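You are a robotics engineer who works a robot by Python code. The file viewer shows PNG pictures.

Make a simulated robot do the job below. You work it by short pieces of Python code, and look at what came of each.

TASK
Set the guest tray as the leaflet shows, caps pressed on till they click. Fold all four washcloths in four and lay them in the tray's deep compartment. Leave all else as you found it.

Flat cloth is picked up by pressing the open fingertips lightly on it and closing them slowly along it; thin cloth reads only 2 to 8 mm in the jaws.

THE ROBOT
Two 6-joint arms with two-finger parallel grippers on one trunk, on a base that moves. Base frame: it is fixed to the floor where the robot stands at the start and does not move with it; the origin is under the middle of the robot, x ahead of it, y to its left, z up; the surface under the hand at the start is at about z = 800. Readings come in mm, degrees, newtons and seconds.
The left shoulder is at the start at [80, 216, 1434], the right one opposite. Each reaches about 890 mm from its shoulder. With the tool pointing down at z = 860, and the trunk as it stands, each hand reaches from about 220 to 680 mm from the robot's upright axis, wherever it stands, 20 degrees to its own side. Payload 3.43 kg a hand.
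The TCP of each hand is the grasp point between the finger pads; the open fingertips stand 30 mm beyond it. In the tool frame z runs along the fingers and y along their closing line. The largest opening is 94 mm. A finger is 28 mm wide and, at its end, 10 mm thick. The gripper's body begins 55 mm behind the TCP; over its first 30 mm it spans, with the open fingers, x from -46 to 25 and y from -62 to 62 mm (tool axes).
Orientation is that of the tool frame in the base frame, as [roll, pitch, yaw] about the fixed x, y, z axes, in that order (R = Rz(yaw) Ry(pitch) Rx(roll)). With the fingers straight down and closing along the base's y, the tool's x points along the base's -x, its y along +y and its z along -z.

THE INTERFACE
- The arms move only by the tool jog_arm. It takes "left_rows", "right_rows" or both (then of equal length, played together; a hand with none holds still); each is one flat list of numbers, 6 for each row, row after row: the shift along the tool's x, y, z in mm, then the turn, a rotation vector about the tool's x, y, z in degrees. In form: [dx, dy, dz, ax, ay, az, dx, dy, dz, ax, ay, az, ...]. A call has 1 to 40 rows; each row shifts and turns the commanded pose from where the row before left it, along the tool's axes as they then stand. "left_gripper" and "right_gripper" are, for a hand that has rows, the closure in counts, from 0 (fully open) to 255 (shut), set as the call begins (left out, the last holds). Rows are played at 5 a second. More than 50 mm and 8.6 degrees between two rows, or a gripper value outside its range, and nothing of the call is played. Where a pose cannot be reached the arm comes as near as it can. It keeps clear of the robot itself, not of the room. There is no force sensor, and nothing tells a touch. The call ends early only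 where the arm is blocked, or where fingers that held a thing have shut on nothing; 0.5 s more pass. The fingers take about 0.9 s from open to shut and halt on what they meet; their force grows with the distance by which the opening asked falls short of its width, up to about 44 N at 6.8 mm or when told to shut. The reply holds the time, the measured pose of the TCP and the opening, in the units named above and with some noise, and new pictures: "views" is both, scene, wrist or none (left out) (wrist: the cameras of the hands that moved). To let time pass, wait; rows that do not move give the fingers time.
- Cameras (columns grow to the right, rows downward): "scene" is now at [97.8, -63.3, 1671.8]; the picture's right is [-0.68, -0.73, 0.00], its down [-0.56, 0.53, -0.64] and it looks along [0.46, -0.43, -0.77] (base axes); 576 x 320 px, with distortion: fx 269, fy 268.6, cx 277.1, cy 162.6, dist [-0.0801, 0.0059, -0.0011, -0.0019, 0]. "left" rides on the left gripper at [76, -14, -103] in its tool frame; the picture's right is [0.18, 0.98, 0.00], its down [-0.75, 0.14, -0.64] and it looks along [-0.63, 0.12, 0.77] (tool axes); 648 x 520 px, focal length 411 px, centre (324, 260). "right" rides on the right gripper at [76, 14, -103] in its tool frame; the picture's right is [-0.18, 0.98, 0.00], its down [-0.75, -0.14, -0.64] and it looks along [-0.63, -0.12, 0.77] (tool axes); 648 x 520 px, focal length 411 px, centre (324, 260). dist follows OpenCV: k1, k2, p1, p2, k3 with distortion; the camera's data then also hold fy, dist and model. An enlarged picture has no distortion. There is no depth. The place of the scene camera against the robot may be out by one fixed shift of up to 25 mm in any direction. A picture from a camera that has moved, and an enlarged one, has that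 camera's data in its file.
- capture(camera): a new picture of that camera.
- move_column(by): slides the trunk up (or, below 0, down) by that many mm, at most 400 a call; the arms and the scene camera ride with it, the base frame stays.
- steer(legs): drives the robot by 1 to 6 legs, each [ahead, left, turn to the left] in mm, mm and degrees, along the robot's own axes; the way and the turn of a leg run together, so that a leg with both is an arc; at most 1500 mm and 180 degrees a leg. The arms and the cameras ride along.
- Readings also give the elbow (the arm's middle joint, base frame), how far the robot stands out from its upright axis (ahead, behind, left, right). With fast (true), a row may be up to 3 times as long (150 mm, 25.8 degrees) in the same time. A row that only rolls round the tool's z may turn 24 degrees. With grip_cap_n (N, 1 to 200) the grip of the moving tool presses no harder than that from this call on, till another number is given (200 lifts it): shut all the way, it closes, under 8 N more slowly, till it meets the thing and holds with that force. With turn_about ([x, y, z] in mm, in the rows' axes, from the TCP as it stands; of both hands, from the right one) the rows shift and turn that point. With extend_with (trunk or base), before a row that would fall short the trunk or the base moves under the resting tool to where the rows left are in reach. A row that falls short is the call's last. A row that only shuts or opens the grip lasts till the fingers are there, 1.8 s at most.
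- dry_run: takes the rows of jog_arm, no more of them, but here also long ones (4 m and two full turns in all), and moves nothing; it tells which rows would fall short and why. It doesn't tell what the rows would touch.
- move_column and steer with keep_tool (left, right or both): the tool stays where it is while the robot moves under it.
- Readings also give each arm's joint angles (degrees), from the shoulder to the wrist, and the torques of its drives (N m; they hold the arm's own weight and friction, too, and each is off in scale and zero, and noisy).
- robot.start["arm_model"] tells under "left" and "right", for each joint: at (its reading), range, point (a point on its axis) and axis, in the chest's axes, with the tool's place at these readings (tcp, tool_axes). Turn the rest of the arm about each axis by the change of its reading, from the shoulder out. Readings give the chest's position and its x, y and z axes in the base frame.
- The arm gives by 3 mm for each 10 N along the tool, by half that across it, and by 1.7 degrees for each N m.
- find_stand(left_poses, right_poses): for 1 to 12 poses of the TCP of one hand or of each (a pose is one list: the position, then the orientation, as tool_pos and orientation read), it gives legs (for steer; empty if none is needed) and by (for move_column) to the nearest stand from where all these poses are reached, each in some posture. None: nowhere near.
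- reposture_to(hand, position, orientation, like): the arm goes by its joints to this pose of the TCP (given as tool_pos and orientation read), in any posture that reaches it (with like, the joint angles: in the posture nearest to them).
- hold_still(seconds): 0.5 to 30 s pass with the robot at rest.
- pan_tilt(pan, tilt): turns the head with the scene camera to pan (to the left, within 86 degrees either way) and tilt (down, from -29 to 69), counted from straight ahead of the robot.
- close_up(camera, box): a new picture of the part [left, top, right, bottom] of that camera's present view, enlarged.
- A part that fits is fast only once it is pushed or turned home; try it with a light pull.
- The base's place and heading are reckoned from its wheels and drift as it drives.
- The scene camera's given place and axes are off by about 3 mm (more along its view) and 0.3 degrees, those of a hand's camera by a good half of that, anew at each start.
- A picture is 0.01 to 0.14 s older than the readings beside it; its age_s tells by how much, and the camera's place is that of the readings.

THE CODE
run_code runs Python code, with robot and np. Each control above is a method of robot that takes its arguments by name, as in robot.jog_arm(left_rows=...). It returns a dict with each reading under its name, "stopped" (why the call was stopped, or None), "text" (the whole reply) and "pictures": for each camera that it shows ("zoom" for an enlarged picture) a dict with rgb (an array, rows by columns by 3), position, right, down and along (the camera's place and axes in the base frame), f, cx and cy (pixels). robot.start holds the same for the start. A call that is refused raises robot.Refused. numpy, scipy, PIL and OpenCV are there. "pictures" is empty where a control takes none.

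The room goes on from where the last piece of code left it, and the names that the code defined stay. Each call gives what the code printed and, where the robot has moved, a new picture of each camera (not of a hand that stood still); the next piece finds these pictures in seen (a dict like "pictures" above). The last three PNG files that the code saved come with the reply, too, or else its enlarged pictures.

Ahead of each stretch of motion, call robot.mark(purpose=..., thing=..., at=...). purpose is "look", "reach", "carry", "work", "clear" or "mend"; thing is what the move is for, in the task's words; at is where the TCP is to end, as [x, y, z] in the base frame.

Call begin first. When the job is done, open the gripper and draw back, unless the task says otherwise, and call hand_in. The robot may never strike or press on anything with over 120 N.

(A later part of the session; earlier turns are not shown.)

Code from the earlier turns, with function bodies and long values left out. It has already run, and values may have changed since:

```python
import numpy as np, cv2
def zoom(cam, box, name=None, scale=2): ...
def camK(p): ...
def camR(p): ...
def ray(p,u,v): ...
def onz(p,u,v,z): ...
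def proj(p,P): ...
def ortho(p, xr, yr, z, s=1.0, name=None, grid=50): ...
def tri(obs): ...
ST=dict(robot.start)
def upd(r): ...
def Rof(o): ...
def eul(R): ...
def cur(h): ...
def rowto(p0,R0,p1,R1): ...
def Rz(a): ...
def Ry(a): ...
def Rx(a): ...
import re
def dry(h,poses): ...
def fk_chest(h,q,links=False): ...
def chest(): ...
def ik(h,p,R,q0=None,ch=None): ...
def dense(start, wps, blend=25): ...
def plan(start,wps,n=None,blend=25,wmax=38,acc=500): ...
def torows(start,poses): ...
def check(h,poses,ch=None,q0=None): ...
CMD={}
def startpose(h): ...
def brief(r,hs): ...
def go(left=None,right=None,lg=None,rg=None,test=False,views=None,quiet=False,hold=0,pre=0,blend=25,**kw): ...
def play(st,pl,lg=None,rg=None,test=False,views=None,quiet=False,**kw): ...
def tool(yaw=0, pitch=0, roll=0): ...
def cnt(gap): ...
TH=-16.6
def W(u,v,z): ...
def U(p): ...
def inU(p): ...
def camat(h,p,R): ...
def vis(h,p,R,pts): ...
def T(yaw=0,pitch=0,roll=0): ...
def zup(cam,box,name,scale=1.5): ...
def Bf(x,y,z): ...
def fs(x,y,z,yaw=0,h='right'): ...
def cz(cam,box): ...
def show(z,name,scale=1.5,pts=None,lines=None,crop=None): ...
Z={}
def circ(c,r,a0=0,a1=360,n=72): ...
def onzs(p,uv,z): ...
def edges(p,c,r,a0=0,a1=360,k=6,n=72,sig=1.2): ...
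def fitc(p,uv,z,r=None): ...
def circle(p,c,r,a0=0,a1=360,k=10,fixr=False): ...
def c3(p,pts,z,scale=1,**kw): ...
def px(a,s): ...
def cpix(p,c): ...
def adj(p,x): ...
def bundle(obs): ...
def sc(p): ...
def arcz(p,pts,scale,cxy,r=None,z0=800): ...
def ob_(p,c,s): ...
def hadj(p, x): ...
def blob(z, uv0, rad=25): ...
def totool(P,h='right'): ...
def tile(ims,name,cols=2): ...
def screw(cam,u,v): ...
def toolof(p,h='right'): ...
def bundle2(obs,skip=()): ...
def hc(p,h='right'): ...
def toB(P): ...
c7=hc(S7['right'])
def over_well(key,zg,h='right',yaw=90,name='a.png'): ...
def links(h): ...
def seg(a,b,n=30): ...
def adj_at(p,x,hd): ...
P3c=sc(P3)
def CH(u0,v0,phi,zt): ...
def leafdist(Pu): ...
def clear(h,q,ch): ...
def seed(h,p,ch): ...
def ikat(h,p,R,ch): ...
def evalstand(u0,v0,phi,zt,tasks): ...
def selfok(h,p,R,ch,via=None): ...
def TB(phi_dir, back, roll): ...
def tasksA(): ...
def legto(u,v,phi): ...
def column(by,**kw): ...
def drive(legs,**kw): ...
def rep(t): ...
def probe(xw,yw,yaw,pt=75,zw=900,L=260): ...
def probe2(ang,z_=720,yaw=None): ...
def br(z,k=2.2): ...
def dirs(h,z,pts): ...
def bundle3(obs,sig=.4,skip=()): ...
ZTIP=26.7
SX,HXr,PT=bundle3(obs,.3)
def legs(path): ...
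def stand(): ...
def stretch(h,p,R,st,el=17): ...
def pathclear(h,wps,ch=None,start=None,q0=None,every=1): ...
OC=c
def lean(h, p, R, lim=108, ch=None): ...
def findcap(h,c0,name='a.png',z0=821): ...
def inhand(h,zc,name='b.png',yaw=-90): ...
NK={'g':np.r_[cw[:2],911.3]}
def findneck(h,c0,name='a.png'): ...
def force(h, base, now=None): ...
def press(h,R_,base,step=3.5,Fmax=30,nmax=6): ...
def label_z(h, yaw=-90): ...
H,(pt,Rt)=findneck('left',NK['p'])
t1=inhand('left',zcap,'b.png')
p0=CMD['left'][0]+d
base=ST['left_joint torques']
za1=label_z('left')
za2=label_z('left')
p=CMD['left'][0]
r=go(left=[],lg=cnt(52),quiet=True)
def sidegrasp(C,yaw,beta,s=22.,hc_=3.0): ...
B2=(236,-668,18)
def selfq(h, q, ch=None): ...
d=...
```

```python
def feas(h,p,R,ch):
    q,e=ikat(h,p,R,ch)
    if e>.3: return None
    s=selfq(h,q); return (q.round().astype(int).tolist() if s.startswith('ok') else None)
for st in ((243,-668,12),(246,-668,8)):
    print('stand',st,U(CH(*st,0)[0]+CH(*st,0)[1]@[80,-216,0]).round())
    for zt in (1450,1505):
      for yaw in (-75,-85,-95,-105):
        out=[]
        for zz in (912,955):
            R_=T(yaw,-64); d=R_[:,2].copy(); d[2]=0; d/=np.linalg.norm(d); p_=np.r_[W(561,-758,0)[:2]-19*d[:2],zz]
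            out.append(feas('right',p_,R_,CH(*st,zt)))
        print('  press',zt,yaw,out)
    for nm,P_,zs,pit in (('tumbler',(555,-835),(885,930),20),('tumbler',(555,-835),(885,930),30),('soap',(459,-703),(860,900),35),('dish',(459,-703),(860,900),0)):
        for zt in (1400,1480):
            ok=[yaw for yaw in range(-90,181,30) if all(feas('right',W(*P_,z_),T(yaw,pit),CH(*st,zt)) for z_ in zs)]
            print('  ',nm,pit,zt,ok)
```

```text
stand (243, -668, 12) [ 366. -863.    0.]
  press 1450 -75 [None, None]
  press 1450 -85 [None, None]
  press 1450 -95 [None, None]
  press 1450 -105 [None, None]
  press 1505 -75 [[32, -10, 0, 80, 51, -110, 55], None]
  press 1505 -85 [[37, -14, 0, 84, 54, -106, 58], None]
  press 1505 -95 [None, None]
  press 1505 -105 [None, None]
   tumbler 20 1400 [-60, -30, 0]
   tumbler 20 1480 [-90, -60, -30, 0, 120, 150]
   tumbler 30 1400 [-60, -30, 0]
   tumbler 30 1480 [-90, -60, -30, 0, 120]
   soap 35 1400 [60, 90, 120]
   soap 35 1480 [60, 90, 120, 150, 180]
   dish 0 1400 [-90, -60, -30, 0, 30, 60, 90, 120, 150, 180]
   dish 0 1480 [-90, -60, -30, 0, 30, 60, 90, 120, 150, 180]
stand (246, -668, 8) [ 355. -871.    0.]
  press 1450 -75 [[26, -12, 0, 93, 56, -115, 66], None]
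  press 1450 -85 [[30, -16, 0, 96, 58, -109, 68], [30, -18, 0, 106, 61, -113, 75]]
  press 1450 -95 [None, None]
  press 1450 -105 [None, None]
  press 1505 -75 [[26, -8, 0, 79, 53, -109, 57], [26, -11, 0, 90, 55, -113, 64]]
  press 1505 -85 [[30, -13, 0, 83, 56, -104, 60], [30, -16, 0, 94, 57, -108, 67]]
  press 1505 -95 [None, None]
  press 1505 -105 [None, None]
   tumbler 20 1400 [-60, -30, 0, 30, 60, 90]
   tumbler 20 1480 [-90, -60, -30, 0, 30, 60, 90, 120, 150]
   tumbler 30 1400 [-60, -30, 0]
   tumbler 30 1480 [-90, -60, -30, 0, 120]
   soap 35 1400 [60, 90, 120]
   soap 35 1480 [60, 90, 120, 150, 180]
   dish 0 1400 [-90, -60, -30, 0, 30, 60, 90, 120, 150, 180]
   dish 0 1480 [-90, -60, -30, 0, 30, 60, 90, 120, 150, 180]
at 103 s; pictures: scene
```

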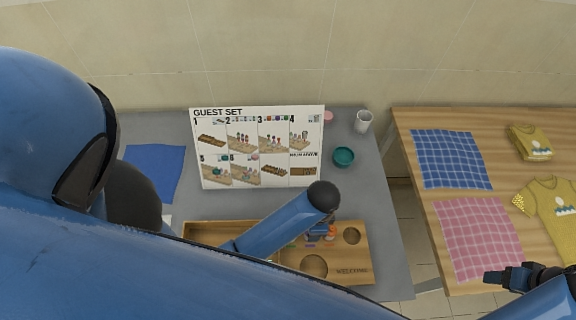

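```python
hd=ST['robot x, y, heading'][2]; czz=ST['chest position'][2]
park=Bf(178,635,czz-410); Rp=tool(hd+60,14)
p=CMD['left'][0]
wp=[(np.r_[p[:2],975],T(-90),150,18),(W(640,-520,1000),T(-62,14),230,90),(park,Rp,230)]
pc,q=pathclear('left',wp); print(pc,q,U(park))
go(left=wp,test=True)
for st,zt in (((241,-668,16),1150),((241,-668,6),1290)):
    ch=CH(*st,zt); p_,R_,pts=fk_chest('left',q,True); print('tcp',U(ch[0]+ch[1]@p_).round(),'elbow',U(ch[0]+ch[1]@pts[3]).round(),'wrist',U(ch[0]+ch[1]@pts[5]).round())
```

```text
{'fore': 278, 'elb': 334, 'wr': 199, 'hand': 134, 'wall': 385, 'err': -0.0} [  79.   10.    0.  113.    5. -109.  -17.] [ 696.91773859 -109.19772607 1043.5       ]
left: err 0.0 qmin [ -30.  -21.    0.  113.   -0. -112.  -46.] qmax [  79.   10.    0.  136.   11. -105.  -17.] elbow min z [ 265. -528. 1089.]
20 rows; left hand would fall short: row 8, 9, 10, 11, 12, 13, 14 (row 8: the arm would meet the robot's body; short by 7.0 mm and 2.0 degrees; another posture of the arm reaches the last pose; with extend_with the robot looks for a place from which the rows are in reach)
tcp [237.  -4. 743.] elbow [ 250. -340.  800.] wrist [225. -54. 942.]
tcp [353. -13. 883.] elbow [ 307. -346.  940.] wrist [ 331.  -61. 1082.]
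at 103 s; pictures: scene
```

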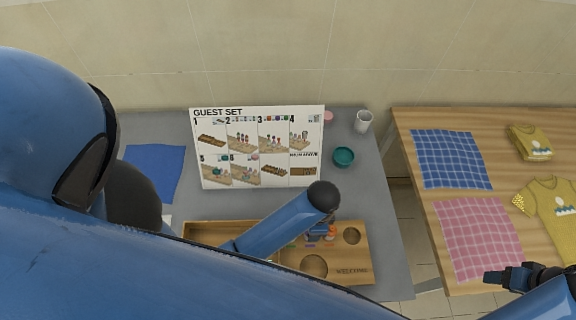

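```python
wp=[(np.r_[p[:2],972],T(-90),150,18),(W(690,-560,985),T(-75,6),230,70),(W(775,-290,1010),T(-20,10),230,90),(park,Rp,230)]
pc,q=pathclear('left',wp); print(pc,q)
t=robot.dry_run(left_rows=[float(x) for r_ in torows(startpose('left'),plan(startpose('left'),wp)) for x in r_])['text']; print(t[:300])
if 'every' in t and pc['hand']>25:
    robot.mark(purpose='clear', thing='purple cap', at=[float(x) for x in park])
    r=go(left=wp)
    robot.mark(purpose='reach', thing='orange cap', at=[float(x) for x in OC])
    upd(robot.pan_tilt(pan=-25,tilt=52))
    r=drive(legs([(239,-666,16)]))
```

```text
{'fore': 185, 'elb': 334, 'wr': 107, 'hand': 48, 'wall': 322, 'err': -0.0} [  79.   10.    0.  113.    5. -109.  -17.]
every row is in reach
t=107.9 stopped=None
 left: [636.5, -303.7, 1043.6] [179.9, 14.1, -166.2] gap 52.5 q [79.1, 9.8, 0.0, 112.8, 4.8, -109.2, -17.1]
   tq [-0.84, 15.45, 0.48, 4.71, 0.24, 0.16, -0.04] err [-0.2  0.   0.1] [ 0.1 -0.1 -0.1]
 left joints allow a turn about the tool's z of: [150.0, -190.0]
 chest [54.3, -618.4, 1453.5]
drive t 111.9 None at [ 237.3 -668.     0. ] 16.9 stands out [430.0, 410.0, 670.0, 480.0]
at 112 s; pictures: scene, right, left
```

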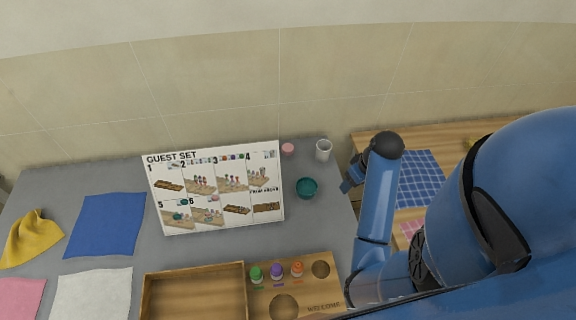

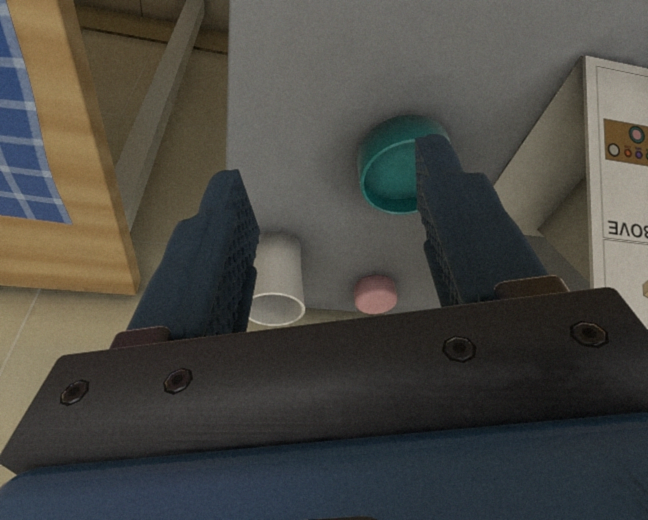

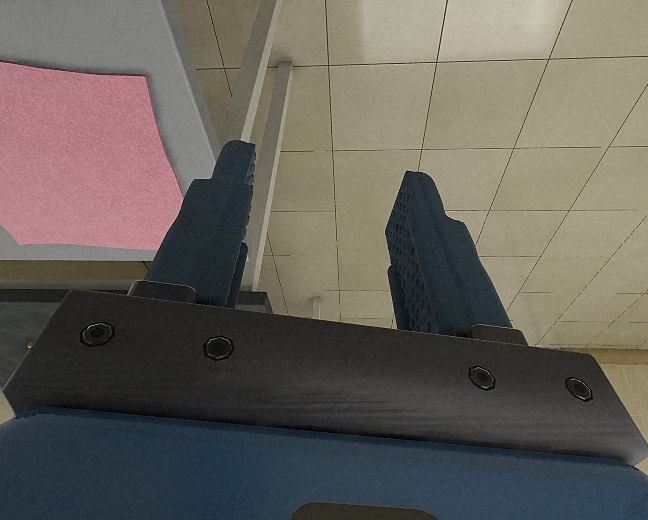

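```python
S14=dict(seen)
zA=hc(cz('right',[500,30,648,150])); zB=hc(cz('right',[230,220,410,340])); zC=hc(cz('right',[340,100,470,225]))
Z['r14_leaf'],Z['r14_soap'],Z['r14_dish']=zA,zB,zC
show(zA,'a.png',1.5); show(zB,'b.png',1.5)
c,r,uv=circle(zC,PT['dish'],42,k=14); print('dish',U(c),r,'was',U(PT['dish'])); show(zC,'c.png',1.2,pts=uv)
c14=hc(S14['right'])
for uv in ((584,57),(590,200),(594,288)):
    # on the leaflet's sheet plane
    w=U(ray(c14,*uv)); o=U(c14['position']); n=np.array([265,0,-150.]); t=(np.array([751,0,803.])-o)@n/(w@n); print((o+t*w).round(1))
print('table right edge',U(onz(c14,229,10,801)),U(onz(c14,228,160,801)))
```

```text
dish [ 861.79605927 -852.60137168  837.29294594] 41.21606892781887 was [ 862.24147176 -855.18512826  837.29294594]
[ 753.  -751.9  806.6]
[ 807.7 -751.9  903.1]
[ 838.2 -751.6  957. ]
table right edge [  772.58904521 -1010.97474093   801.        ] [  898.61552432 -1008.55434265   801.        ]
at 112 s; pictures: a.png, b.png, c.png
```

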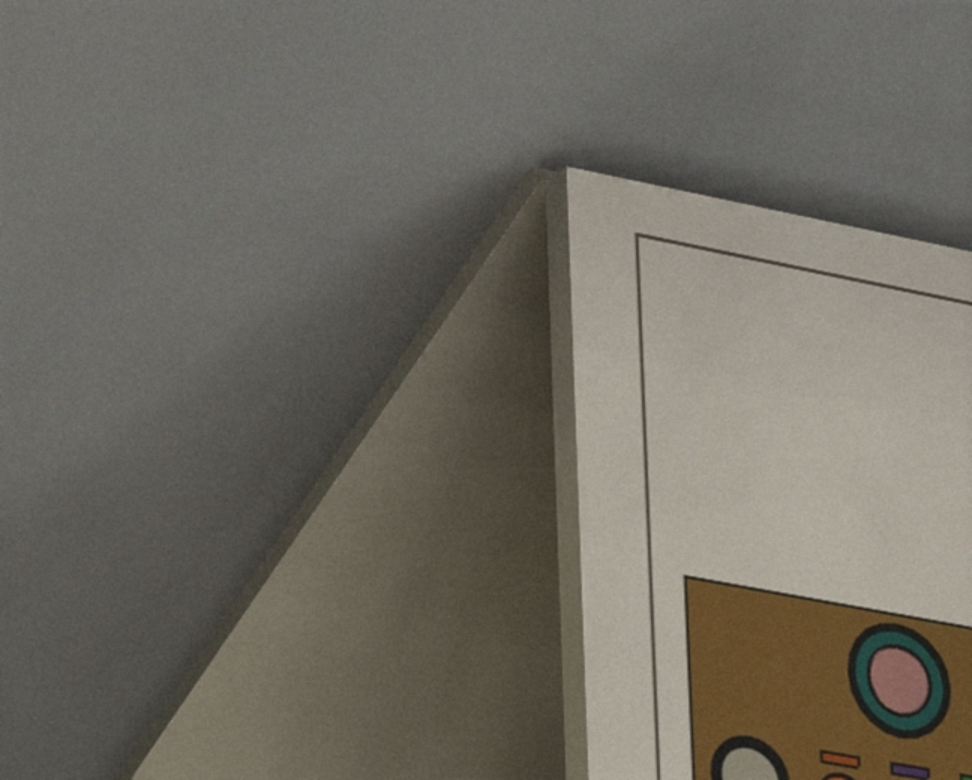

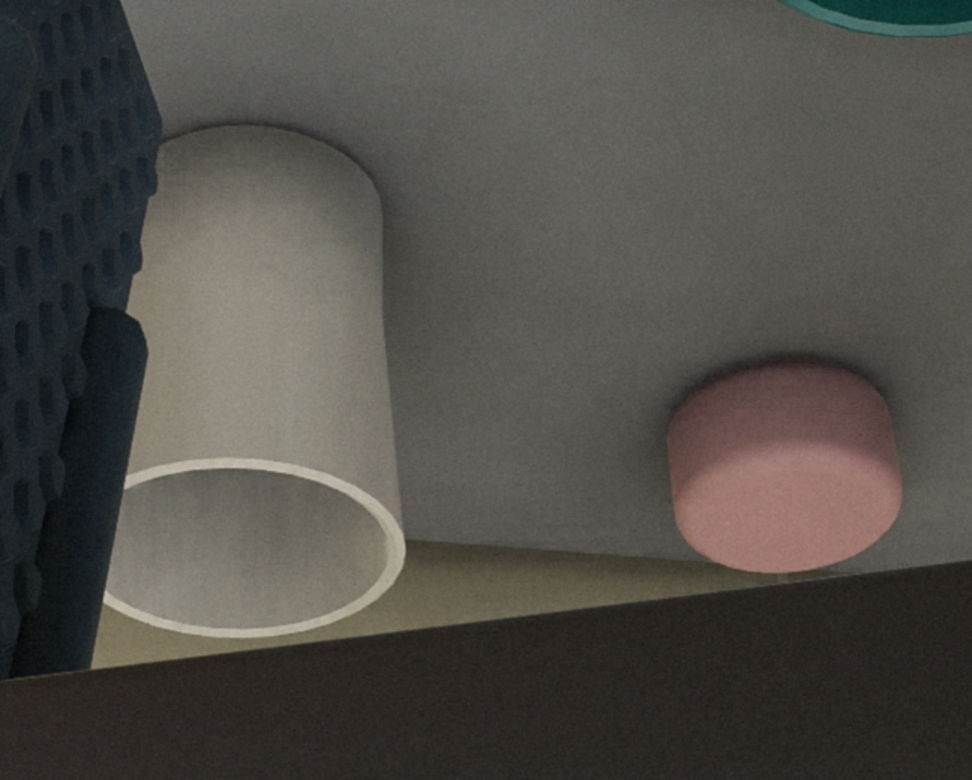

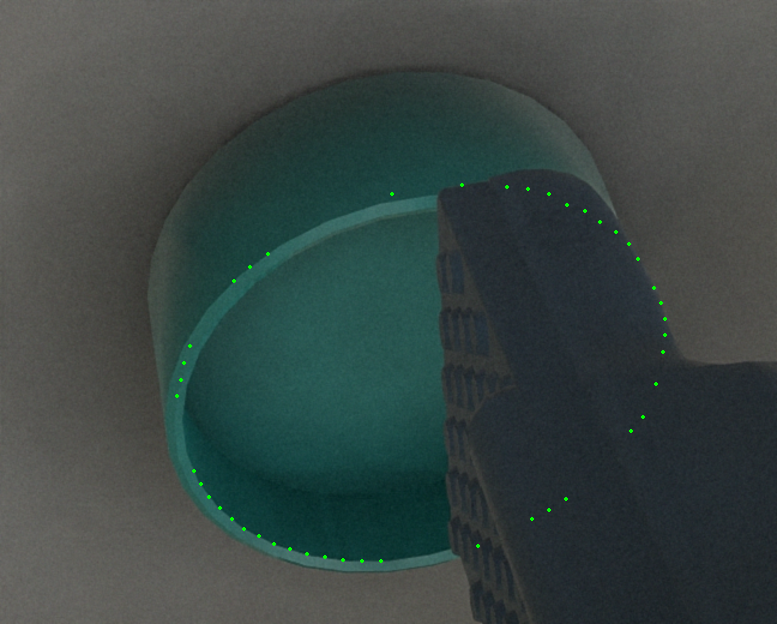

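```python
c,r,e=fitc(zB,px([(675,410),(720,376),(790,363),(850,372),(885,398)],1.5),803); print('soap foot',U(c),r,e.round(1)); SOAP=c
for zz in (825,828,831):
    c,r,e=fitc(zB,px([(676,520),(715,560),(775,573),(850,556),(898,510)],1.5),zz); print('soap top',U(c),r,e.round(1))
c,r,e=fitc(zB,px([(125,478),(230,458),(330,477),(405,548),(350,617),(230,638),(110,605)],1.5),886); print('tumbler',U(c),r); TUM=c
st=stand(); czz=ST['chest position'][2]
for yaw in (-98,-101,-104):
    pg,Rg=sidegrasp(OC,yaw,26,19)
    for zt in range(1300,1000,-5):
        q,e=ikat('right',pg,Rg,CH(*st,zt))
        if e<.05 and q[3]>30: break
    d=Rg[:,2].copy(); d[2]=0; d/=np.linalg.norm(d)
    qb,e=ikat('right',pg-25*d,Rg,CH(*st,zt))
    cl=[clear('right',qb,CH(*st,zt+dz)) for dz in range(0,310,20)]
    print(yaw,zt,q.round(),clear('right',q,CH(*st,zt)),'descent',qb.round(),{k:min(c[k] for c in cl) for k in cl[0]})
```

```text
soap foot [1072.01780464 -816.46451247  803.        ] 27.36960624220338 [0.  0.5 0.1 0.  0. ]
soap top [1075.8149967  -815.57841191  825.        ] 26.485093250498505 [0.  1.4 0.1 0.1 0. ]
soap top [1071.314556   -817.35080655  828.        ] 26.203887051200862 [0.  1.4 0.1 0.1 0. ]
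soap top [1066.81413275 -819.12318918  831.        ] 25.922682351364013 [0.  1.4 0.1 0.1 0. ]
tumbler [1012.56334624 -951.45205862  886.        ] 31.906416311445593
-98 1130 [ 12.  57.   0.  32.  64. -78.  94.] {'fore': 22, 'elb': 83, 'wr': 132, 'hand': 132, 'wall': 46} descent [ 14.  55.   0.  36.  64. -81.  95.] {'fore': 36, 'elb': 89, 'wr': 72, 'hand': 55, 'wall': 49}
-101 1160 [ 12.  54.   0.  31.  64. -74.  93.] {'fore': 20, 'elb': 96, 'wr': 123, 'hand': 127, 'wall': 48} descent [ 14.  52.   0.  37.  64. -77.  95.] {'fore': 34, 'elb': 102, 'wr': 63, 'hand': 45, 'wall': 53}
-104 1185 [ 12.  52.   0.  31.  65. -70.  92.] {'fore': 17, 'elb': 107, 'wr': 113, 'hand': 122, 'wall': 48} descent [ 14.  49.   0.  38.  64. -73.  94.] {'fore': 31, 'elb': 113, 'wr': 54, 'hand': 37, 'wall': 54}
at 112 s; pictures: none, as the robot has not moved
```

```python
def jpath(h,qs,ch=None,n=10):
    # waypoints along a joint-space path; the model's small error at the ends is blended out
    c,C=ch or chest(); wps=[]
    for a,b in zip(qs[:-1],qs[1:]):
        for t in np.linspace(0,1,n+1)[1:]:
            p,R=fk_chest(h,np.array(a)+(np.array(b)-np.array(a))*t); wps.append((c+C@p,C@R,230,15))
    return wps
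YW=-101; ZT=1160
pg,Rg=sidegrasp(OC,YW,26,19); dg=Rg[:,2].copy(); dg[2]=0; dg/=np.linalg.norm(dg)
pre=pg-25*dg+[0,0,czz-ZT]
q0,_=ik('right',*cur('right')); q1,e=ik('right',pre,Rg,[14,52,0,37,64,-77,95]); print(q0.round(),q1.round(),e,U(pre))
wp=jpath('right',[q0,q1])
print([U(w[0]).round().tolist() for w in wp])
print(pathclear('right',wp)); go(right=wp,test=True)
```

```text
[  38.    3.    0.  117.    9. -111.  -39.] [ 14.  51.   0.  39.  63. -77.  95.] 1.1289603381194189e-11 [1034.5691392  -640.26720707 1122.28762627]
[[788.0, -936.0, 1015.0], [829.0, -911.0, 1013.0], [867.0, -881.0, 1014.0], [901.0, -850.0, 1020.0], [932.0, -816.0, 1029.0], [959.0, -781.0, 1042.0], [983.0, -746.0, 1058.0], [1003.0, -710.0, 1078.0], [1020.0, -675.0, 1099.0], [1035.0, -640.0, 1122.0]]
({'fore': 123, 'elb': 238, 'wr': 54, 'hand': 29, 'wall': 53, 'err': -0.0}, array([ 14.,  51.,   0.,  39.,  63., -77.,  95.]))
right: err 0.0 qmin [  14.    4.    0.   39.   10. -111.  -36.] qmax [ 37.  51.   0. 116.  63. -77.  95.] elbow min z [ 170. -961. 1095.]
21 rows; every row is in reach
at 112 s; pictures: scene
```

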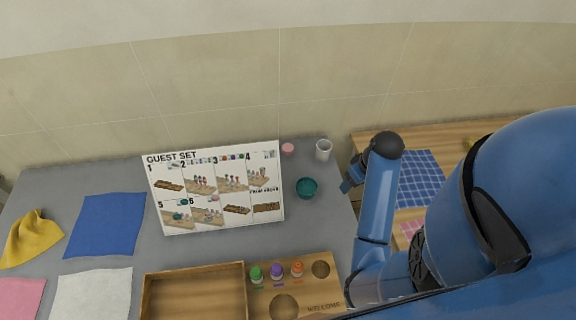

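```python
wp=[(w[0]+W(8,-14,14)*np.sin(np.pi*(i+1)/10),)+w[1:] for i,w in enumerate(wp)]
pc,q=pathclear('right',wp); print(pc); assert pc['hand']>30 and pc['err']>-.5
print('left arm',U(ST['left_tool_pos']).round(),U(ST['left_elbow']).round())
robot.mark(purpose='reach', thing='orange cap', at=[float(x) for x in pg])
r=go(right=wp,rg=cnt(56))
print(clear('right',ST['right_joint angles'],chest()))
r=column(-(czz-ZT)+55); print(brief(r,['right'])); print(clear('right',ST['right_joint angles'],chest()))
```

```text
{'fore': 123, 'elb': 238, 'wr': 70, 'hand': 43, 'wall': 53, 'err': -0.0}
left arm [ 223.   -7. 1043.] [ 243. -341. 1103.]
t=116.4 stopped=None
 right: [808.6, -909.5, 1122.2] [-179.7, -64.0, 62.0] gap 55.7 q [14.3, 50.6, 0.0, 38.8, 63.4, -77.3, 95.8]
   tq [0.46, 31.83, -0.16, 6.67, 0.8, 0.2, 0.09] err [ 0.  -0.3 -0.1] [ 0.1  0.1 -0.1]
 right joints allow a turn about the tool's z of: [70.0, -260.0]
 chest [38.8, -708.5, 1453.5]
{'fore': 123, 'elb': 238, 'wr': 104, 'hand': 66, 'wall': 53}
column None chest z 1215.6 [-547.0, 293.0]
t=119.8 stopped=None
 right: [808.1, -909.9, 884.5] [179.9, -64.0, 62.4] gap 55.7 q [14.3, 50.6, 0.0, 38.9, 63.4, -77.4, 95.7]
   tq [0.27, 31.87, -0.07, 6.6, 0.8, 0.25, 0.06] err [-0.5 -0.7  0.1] [-0.  -0.  -0.1]
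 chest [38.5, -708.6, 1215.6]
{'fore': 37, 'elb': 125, 'wr': 101, 'hand': 95, 'wall': 53}
at 120 s; pictures: scene, right, left
```

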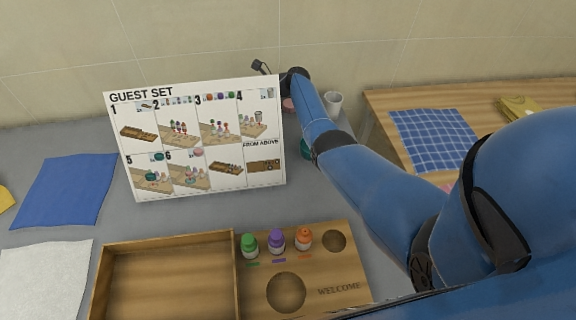

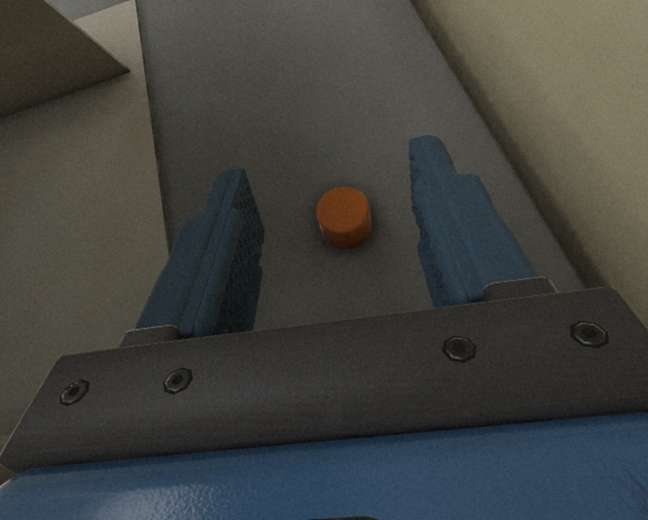

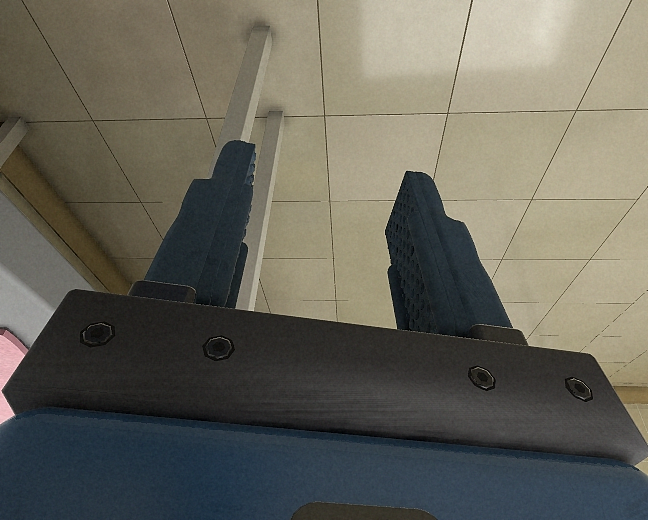

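```python
S15=dict(seen)
raw=cz('right',[290,172,398,258]); z=hc(raw); Z['r15']=z
c0=onz(hc(S15['right']),343,211,821)
c,r,uv=circle(z,c0,13.2,k=14); print('cap top',U(c),r)
show(z,'a.png',1.5,pts=uv,lines=[circ(np.r_[c[:2],801.7],13.2,n=40)])
print(U(OC), U(toolof(raw)[0]))
for zz in (817,819,821,823,825): print(zz,[np.round(x,2) for x in (U(fitc(z,uv,zz)[0]),fitc(z,uv,zz)[1])])
c15=hc(S15['right'])
for nm,uv_ in (('wall',(415,8)),('wall',(580,285)),('flap',(137,10)),('flap',(165,245))): print(nm,U(onz(c15,*uv_,801.5 if nm=='wall' else 803.5)).round(1))
zs=cz('scene',[230,50,370,190]); show(zs,'b.png',2)
```

```text
cap top [1043.04049176 -595.42275585  821.        ] 13.184283897276408
[1042.96473499 -597.07561099  821.        ] [1033.94335694 -640.79214092  883.84484188]
817 [array([1043.26, -593.  ,  817.  ]), np.float64(13.48)]
819 [array([1043.15, -594.21,  819.  ]), np.float64(13.33)]
821 [array([1043.04, -595.42,  821.  ]), np.float64(13.18)]
823 [array([1042.93, -596.64,  823.  ]), np.float64(13.03)]
825 [array([1042.82, -597.85,  825.  ]), np.float64(12.88)]
wall [1136.9 -450.3  801.5]
wall [1135.5 -662.7  801.5]
flap [ 943.1 -348.1  803.5]
flap [ 942.2 -570.   803.5]
at 120 s; pictures: a.png, b.png
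```

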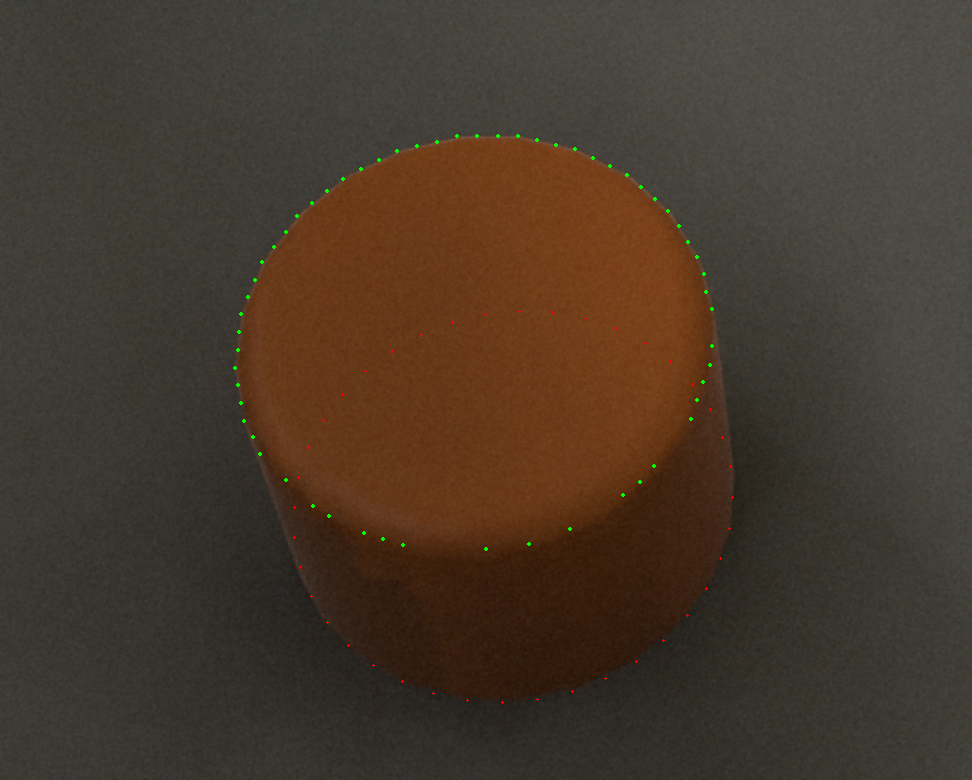

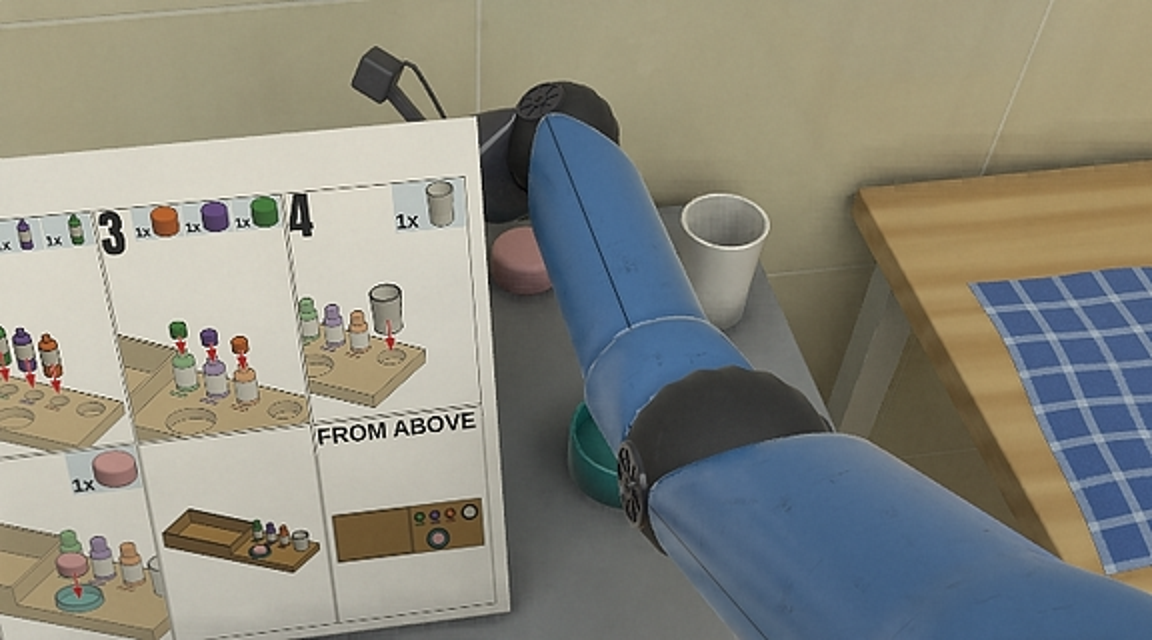

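```python
OC=c
pg,Rg=sidegrasp(OC,YW,26,17); print(U(pg))
tq0=ST['right_joint torques']
r=column(pg[2]+1.5-ST['right_tool_pos'][2]); print(brief(r,['right']),force('right',tq0))
assert r['stopped'] is None and np.abs(force('right',tq0)).max()<6
CMD['right']=(np.array(r['right_tool_pos']),CMD['right'][1])
wp=[(pg,Rg,50)]; print(pathclear('right',wp))
r=go(right=wp); print(force('right',tq0))
z=cz('right',[225,120,425,280]); show(z,'a.png',1.3,lines=[circ(OC,13.2,n=40),circ(OC-[0,0,19.3],13.2,n=40)])
z=hc(z); show(z,'a.png',1.3,lines=[circ(OC,13.2,n=40),circ(OC-[0,0,19.3],13.2,n=40)])
```

```text
[1039.79673884 -612.11041797  828.78762627]
column None chest z 1160.6 [-492.0, 348.0]
t=121.1 stopped=None
 right: [808.8, -909.6, 830.2] [179.9, -64.0, 62.3] gap 55.7 q [14.2, 50.7, 0.0, 38.9, 63.4, -77.3, 95.7]
   tq [0.15, 32.4, -0.28, 6.77, 0.83, 0.25, 0.08] err [ 0.2 -0.4  0.8] [-0.  -0.  -0.2]
 chest [38.6, -708.5, 1160.6] [-0.1 -0.1 -0.4]
({'fore': 17, 'elb': 94, 'wr': 122, 'hand': 124, 'wall': 48, 'err': -0.0}, array([ 12.,  54.,   0.,  32.,  64., -74.,  94.]))
t=122.3 stopped=None
 right: [821.2, -883.3, 828.9] [179.9, -64.0, 62.3] gap 55.7 q [11.7, 53.2, 0.0, 33.7, 63.8, -73.9, 94.4]
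   tq [0.35, 31.71, -0.18, 7.01, 0.7, 0.13, 0.14] err [-0.4  0.4  0.1] [-0.  -0.  -0.2]
 right joints allow a turn about the tool's z of: [70.0, -260.0]
 chest [38.8, -708.4, 1160.6]
[ 0.6  0.7 -0.5]
at 122 s; pictures: scene, right, left, a.png
```

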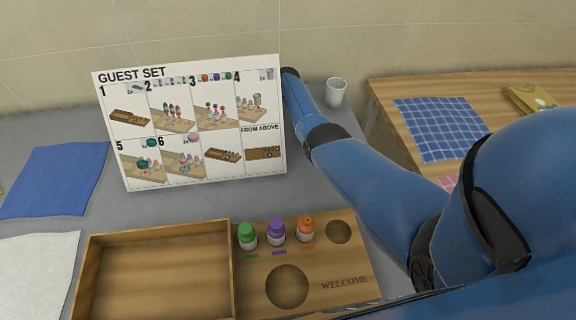

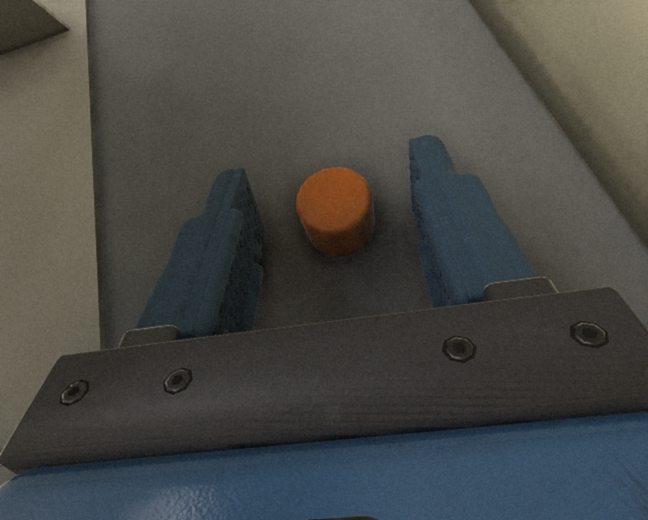

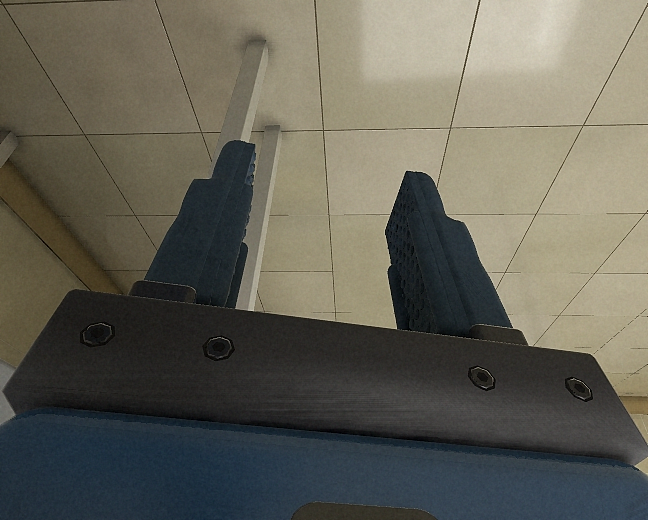

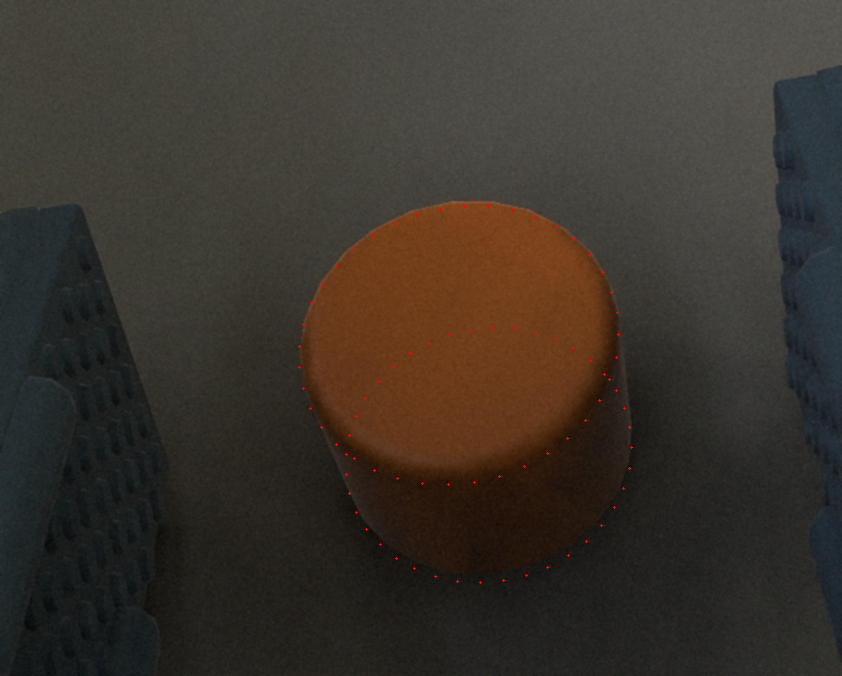

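```python
r=go(right=[],rg=255,grip_cap_n=44)
assert 23<r['right_finger_gap']<28
def capfit(name='a.png',c0=None):
    # top circle and lower rim of the held cap, in the tool frame (cap assumed upright as at the grasp)
    raw=cz('right',[270,150,400,270]); p,R=toolof(raw); z=hc(raw)
    Rl=Rg@R.T   # turn the picture as if the tool stood as at the grasp
    q=dict(z); q['position']=pg+Rl@(z['position']-p)
    for k in ('right','down','along'): q[k]=Rl@z[k]
    a=TH+YW+180
    ct,r_,uv=circle(q,np.r_[OC[:2],821],13.2,a-60,a+60,k=16,fixr=True)
    cb_,r_,uv2=circle(q,np.r_[OC[:2],801.7],13.2,a+180-45,a+180+45,k=16,fixr=True)
    show(q,name,1.3,pts=np.r_[uv,uv2]); print('top',U(ct-OC).round(2),'rim',U(cb_-OC).round(2)); return Rg.T@(ct-pg),Rg.T@(cb_-pg)
tt0,tb0=capfit('a.png')
robot.mark(purpose='carry', thing='orange cap', at=[float(x) for x in W(561,-775,922)])
wp=[(pg-12*dg+[0,0,25],Rg,90,12),(pg-55*dg+[0,0,55]+W(-12,0,0),Rg,120)]
print(pathclear('right',wp))
r=go(right=wp)
tt1,tb1=capfit('b.png')
```

```text
t=123.3 stopped=None
 right: [821.1, -884.0, 828.3] [-180.0, -64.0, 62.3] gap 25.9 q [11.7, 53.3, 0.0, 33.3, 63.9, -73.8, 94.2]
   tq [0.41, 31.64, -0.19, 6.69, 0.66, 0.13, 0.09] err [-0.5 -0.3 -0.5] [ 0.  -0.  -0.1]
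 right joints allow a turn about the tool's z of: [70.0, -260.0]
 chest [38.6, -708.5, 1160.6]
top [0.36 1.18 0.  ] rim [  0.38   1.24 -19.3 ]
({'fore': 21, 'elb': 95, 'wr': 98, 'hand': 81, 'wall': 49, 'err': -0.0}, array([ 17.,  46.,   0.,  58.,  62., -86., 107.]))
t=125.3 stopped=None
 right: [783.9, -928.9, 883.4] [-180.0, -63.9, 62.2] gap 25.9 q [16.6, 45.6, 0.0, 58.2, 61.9, -86.0, 107.5]
   tq [0.14, 30.92, -0.26, 7.06, 0.72, 0.32, 0.13] err [-0.7  0.1 -0.4] [-0.1  0.  -0.2]
 right joints allow a turn about the tool's z of: [60.0, -280.0]
 chest [38.8, -708.5, 1160.6]
top [0.34 1.21 0.  ] rim [  0.39   1.28 -19.3 ]
at 125 s; pictures: scene, right, a.png, b.png
```

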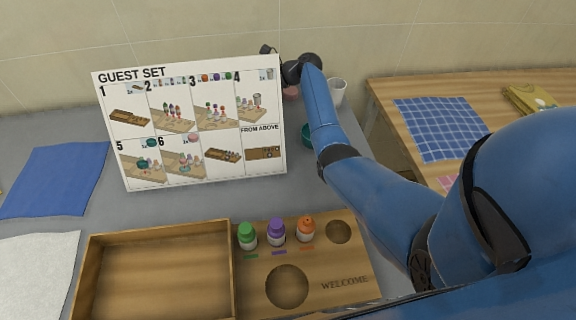

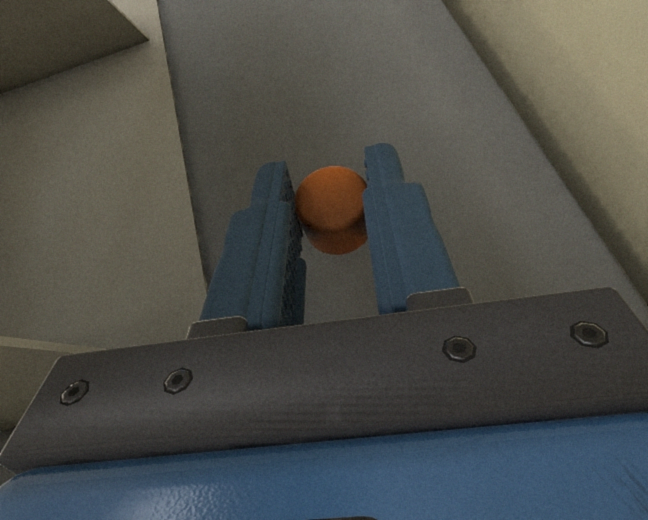

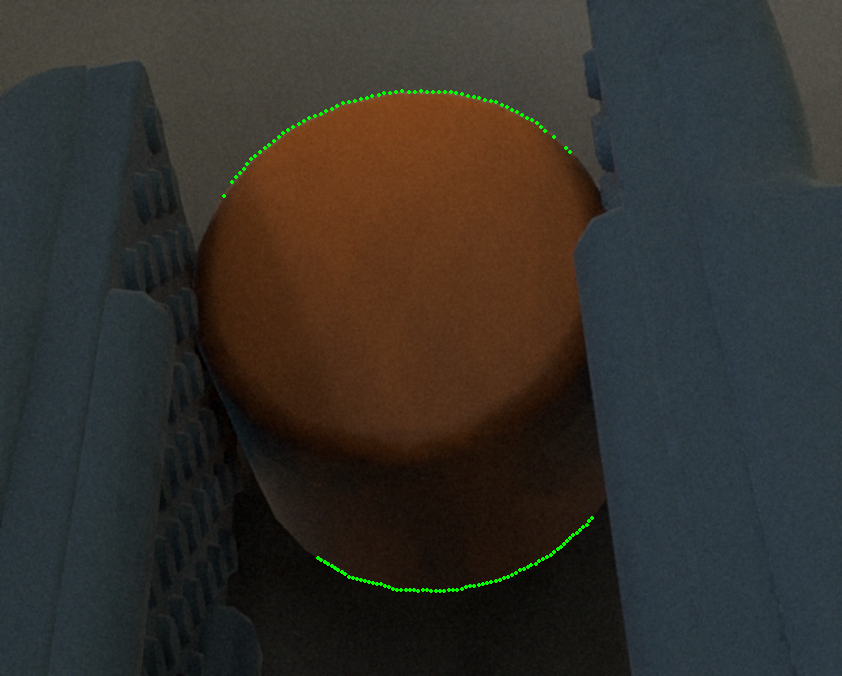

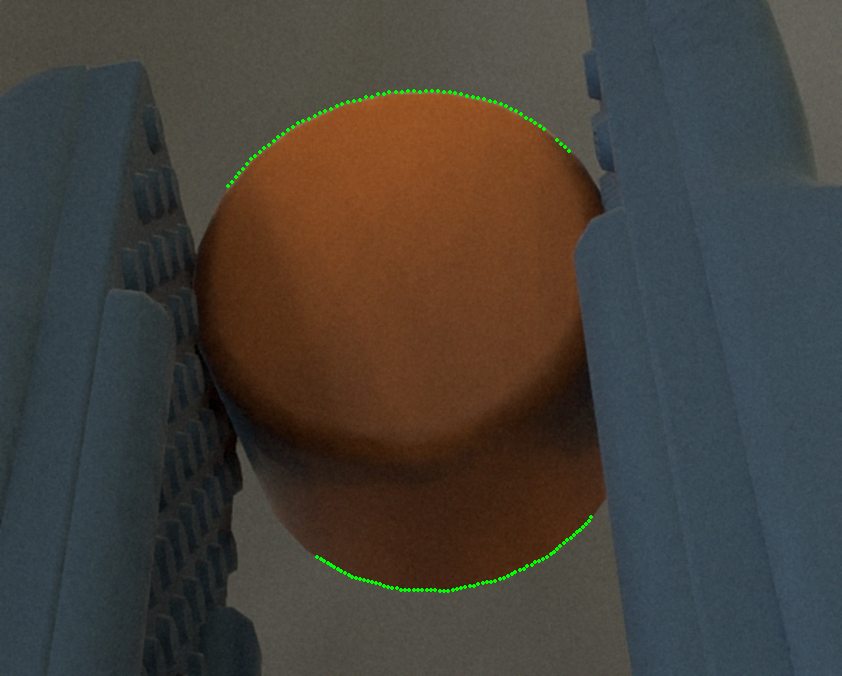

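```python
c_,C_=chest(); q=np.array(ST['right_joint angles'])
cl=[clear('right',q,(c_+[0,0,dz],C_)) for dz in range(0,345,15)]; print({k:min(c[k] for c in cl) for k in cl[0]})
def cappose(N,yaw,zc):
    R_=T(yaw,-64); return np.r_[N[:2],zc]-R_@tb1,R_
NK['o']=W(560.5,-758,911.3)
for st in ((243,-668,7),(243,-668,5)):
  for yaw in (-78,-83,-88):
    print(st,yaw,[feas('right',*cappose(NK['o']+W(0,ov,0),yaw,zc),CH(*st,1500)) for ov,zc in ((0,885),(5,937),(0,965))])
```

```text
{'fore': 55, 'elb': 110, 'wr': 50, 'hand': 32, 'wall': 71}
(243, -668, 7) -78 [[25, -9, 0, 81, 54, -107, 59], [24, -13, 0, 94, 57, -112, 68], None]
(243, -668, 7) -83 [[27, -12, 0, 83, 56, -104, 61], [26, -15, 0, 96, 58, -109, 69], [27, -16, 0, 102, 60, -112, 73]]
(243, -668, 7) -88 [[29, -14, 0, 85, 57, -102, 62], [28, -17, 0, 98, 59, -106, 71], [29, -18, 0, 104, 60, -109, 75]]
(243, -668, 5) -78 [[22, -8, 0, 80, 55, -106, 60], [21, -12, 0, 93, 58, -111, 69], [22, -12, 0, 99, 59, -114, 73]]
(243, -668, 5) -83 [[24, -11, 0, 82, 56, -104, 61], [23, -14, 0, 95, 59, -108, 70], [24, -15, 0, 101, 60, -111, 74]]
(243, -668, 5) -88 [[26, -13, 0, 85, 58, -101, 63], [24, -17, 0, 97, 60, -105, 72], [26, -17, 0, 103, 61, -108, 76]]
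at 125 s; pictures: scene
```

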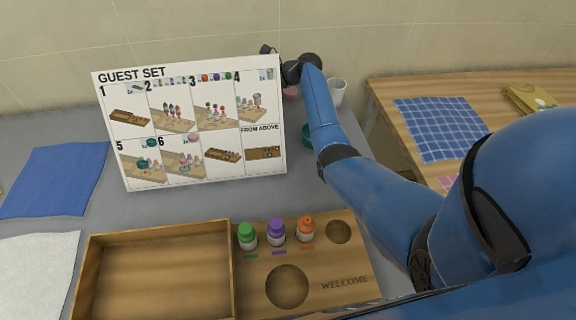

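```python
r=column(339); print(brief(r,['right']))
assert r['stopped'] is None
r=drive(legs([(242,-668,7)]))
tgp,Rp_=cappose(NK['o']+W(0,5,0),-85,937)
q0,_=ik('right',*cur('right')); q1,e=ik('right',tgp+[0,0,25],Rp_,[26,-15,0,96,58,-109,69]); print(q0.round(),q1.round(),e)
wp=jpath('right',[q0,q1]); print([U(w[0]).round().tolist() for w in wp])
wp[-1]=wp[-1][:2]+(200,15); wp.append((tgp,Rp_,100))
print(pathclear('right',wp)); go(right=wp,test=True)
```

```text
column None chest z 1499.8 [-831.0, 9.0]
t=130.0 stopped=None
 right: [784.8, -928.4, 1221.6] [-179.9, -63.9, 62.2] gap 25.9 q [16.5, 45.7, 0.0, 57.9, 61.9, -85.9, 107.3]
   tq [0.17, 31.07, -0.23, 7.29, 0.74, 0.3, 0.16] err [ 0.2  0.6 -1.4] [-0.1  0.1 -0.1]
 chest [39.1, -708.4, 1499.8]
drive t 131.7 None at [ 245.2 -668.1    0. ] 6.9 stands out [780.0, 410.0, 670.0, 450.0]
[ 17.  46.   0.  58.  62. -86. 107.] [  27.  -17.    0.  102.   60. -110.   74.] 1.880406976721805e-11
[[977.0, -806.0, 1178.0], [938.0, -810.0, 1138.0], [897.0, -811.0, 1102.0], [853.0, -811.0, 1071.0], [806.0, -809.0, 1045.0], [758.0, -805.0, 1023.0], [709.0, -799.0, 1007.0], [660.0, -791.0, 996.0], [611.0, -782.0, 990.0], [562.0, -771.0, 989.0]]
({'fore': 230, 'elb': 318, 'wr': 112, 'hand': 36, 'wall': 80, 'err': -0.0}, array([  27.,  -16.,    0.,   97.,   59., -108.,   70.]))
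right: err 0.0 qmin [  17.  -17.    0.   59.   59. -109.   70.] qmax [ 27.  44.   0. 101.  62. -86. 107.] elbow min z [  86. -936. 1136.]
15 rows; every row is in reach
at 132 s; pictures: scene, right, left
```

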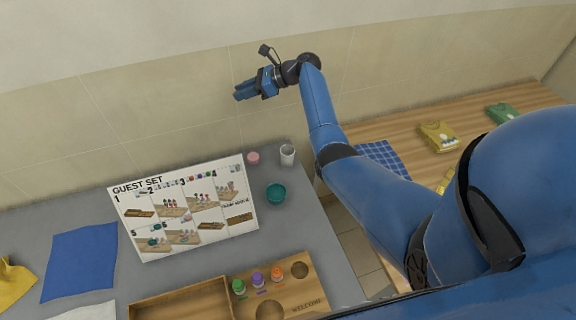

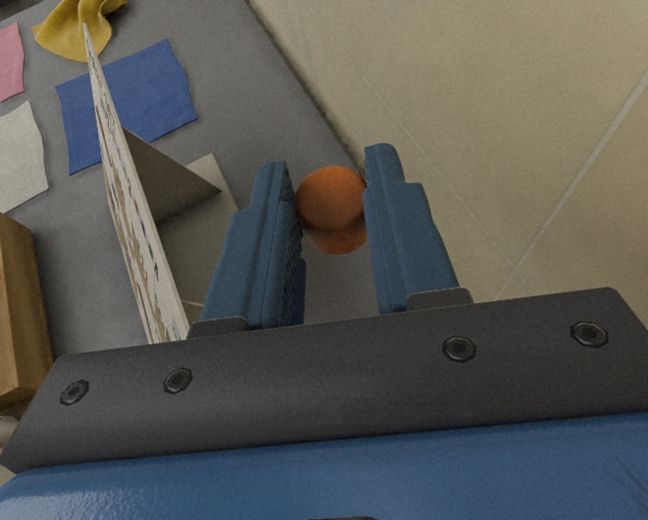

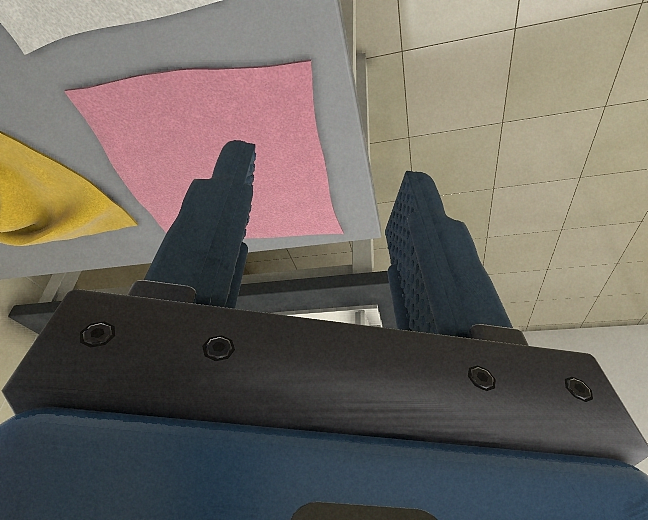

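```python
wp=[(w[0]+(W(0,-18,8)*np.sin(np.pi*(i+1)/8) if i<8 else 0),)+w[1:] for i,w in enumerate(wp)]
pc,q=pathclear('right',wp); print(pc); assert pc['err']>-.5
r=go(right=wp)
raw=cz('right',[265,200,405,312]); z=hc(raw); show(z,'a.png',1.5,lines=[circ(NK['o'],7.2,n=30)])
tt2,tb2=capfit('b.png')
```

```text
{'fore': 248, 'elb': 318, 'wr': 130, 'hand': 54, 'wall': 81, 'err': -0.0}
t=135.6 stopped=None
 right: [317.3, -899.4, 964.1] [180.0, -64.1, 78.7] gap 25.9 q [27.1, -16.2, 0.0, 96.9, 58.8, -108.0, 69.7]
   tq [0.33, 3.58, -0.19, 5.77, 0.69, -0.54, 0.11] err [-0.9  0.3  0. ] [ 0.1 -0.   0.3]
 right joints allow a turn about the tool's z of: [100.0, -240.0]
 chest [43.7, -709.9, 1499.9]
top [0.42 1.14 0.  ] rim [  0.45   1.22 -19.3 ]
at 136 s; pictures: scene, right, a.png, b.png
```

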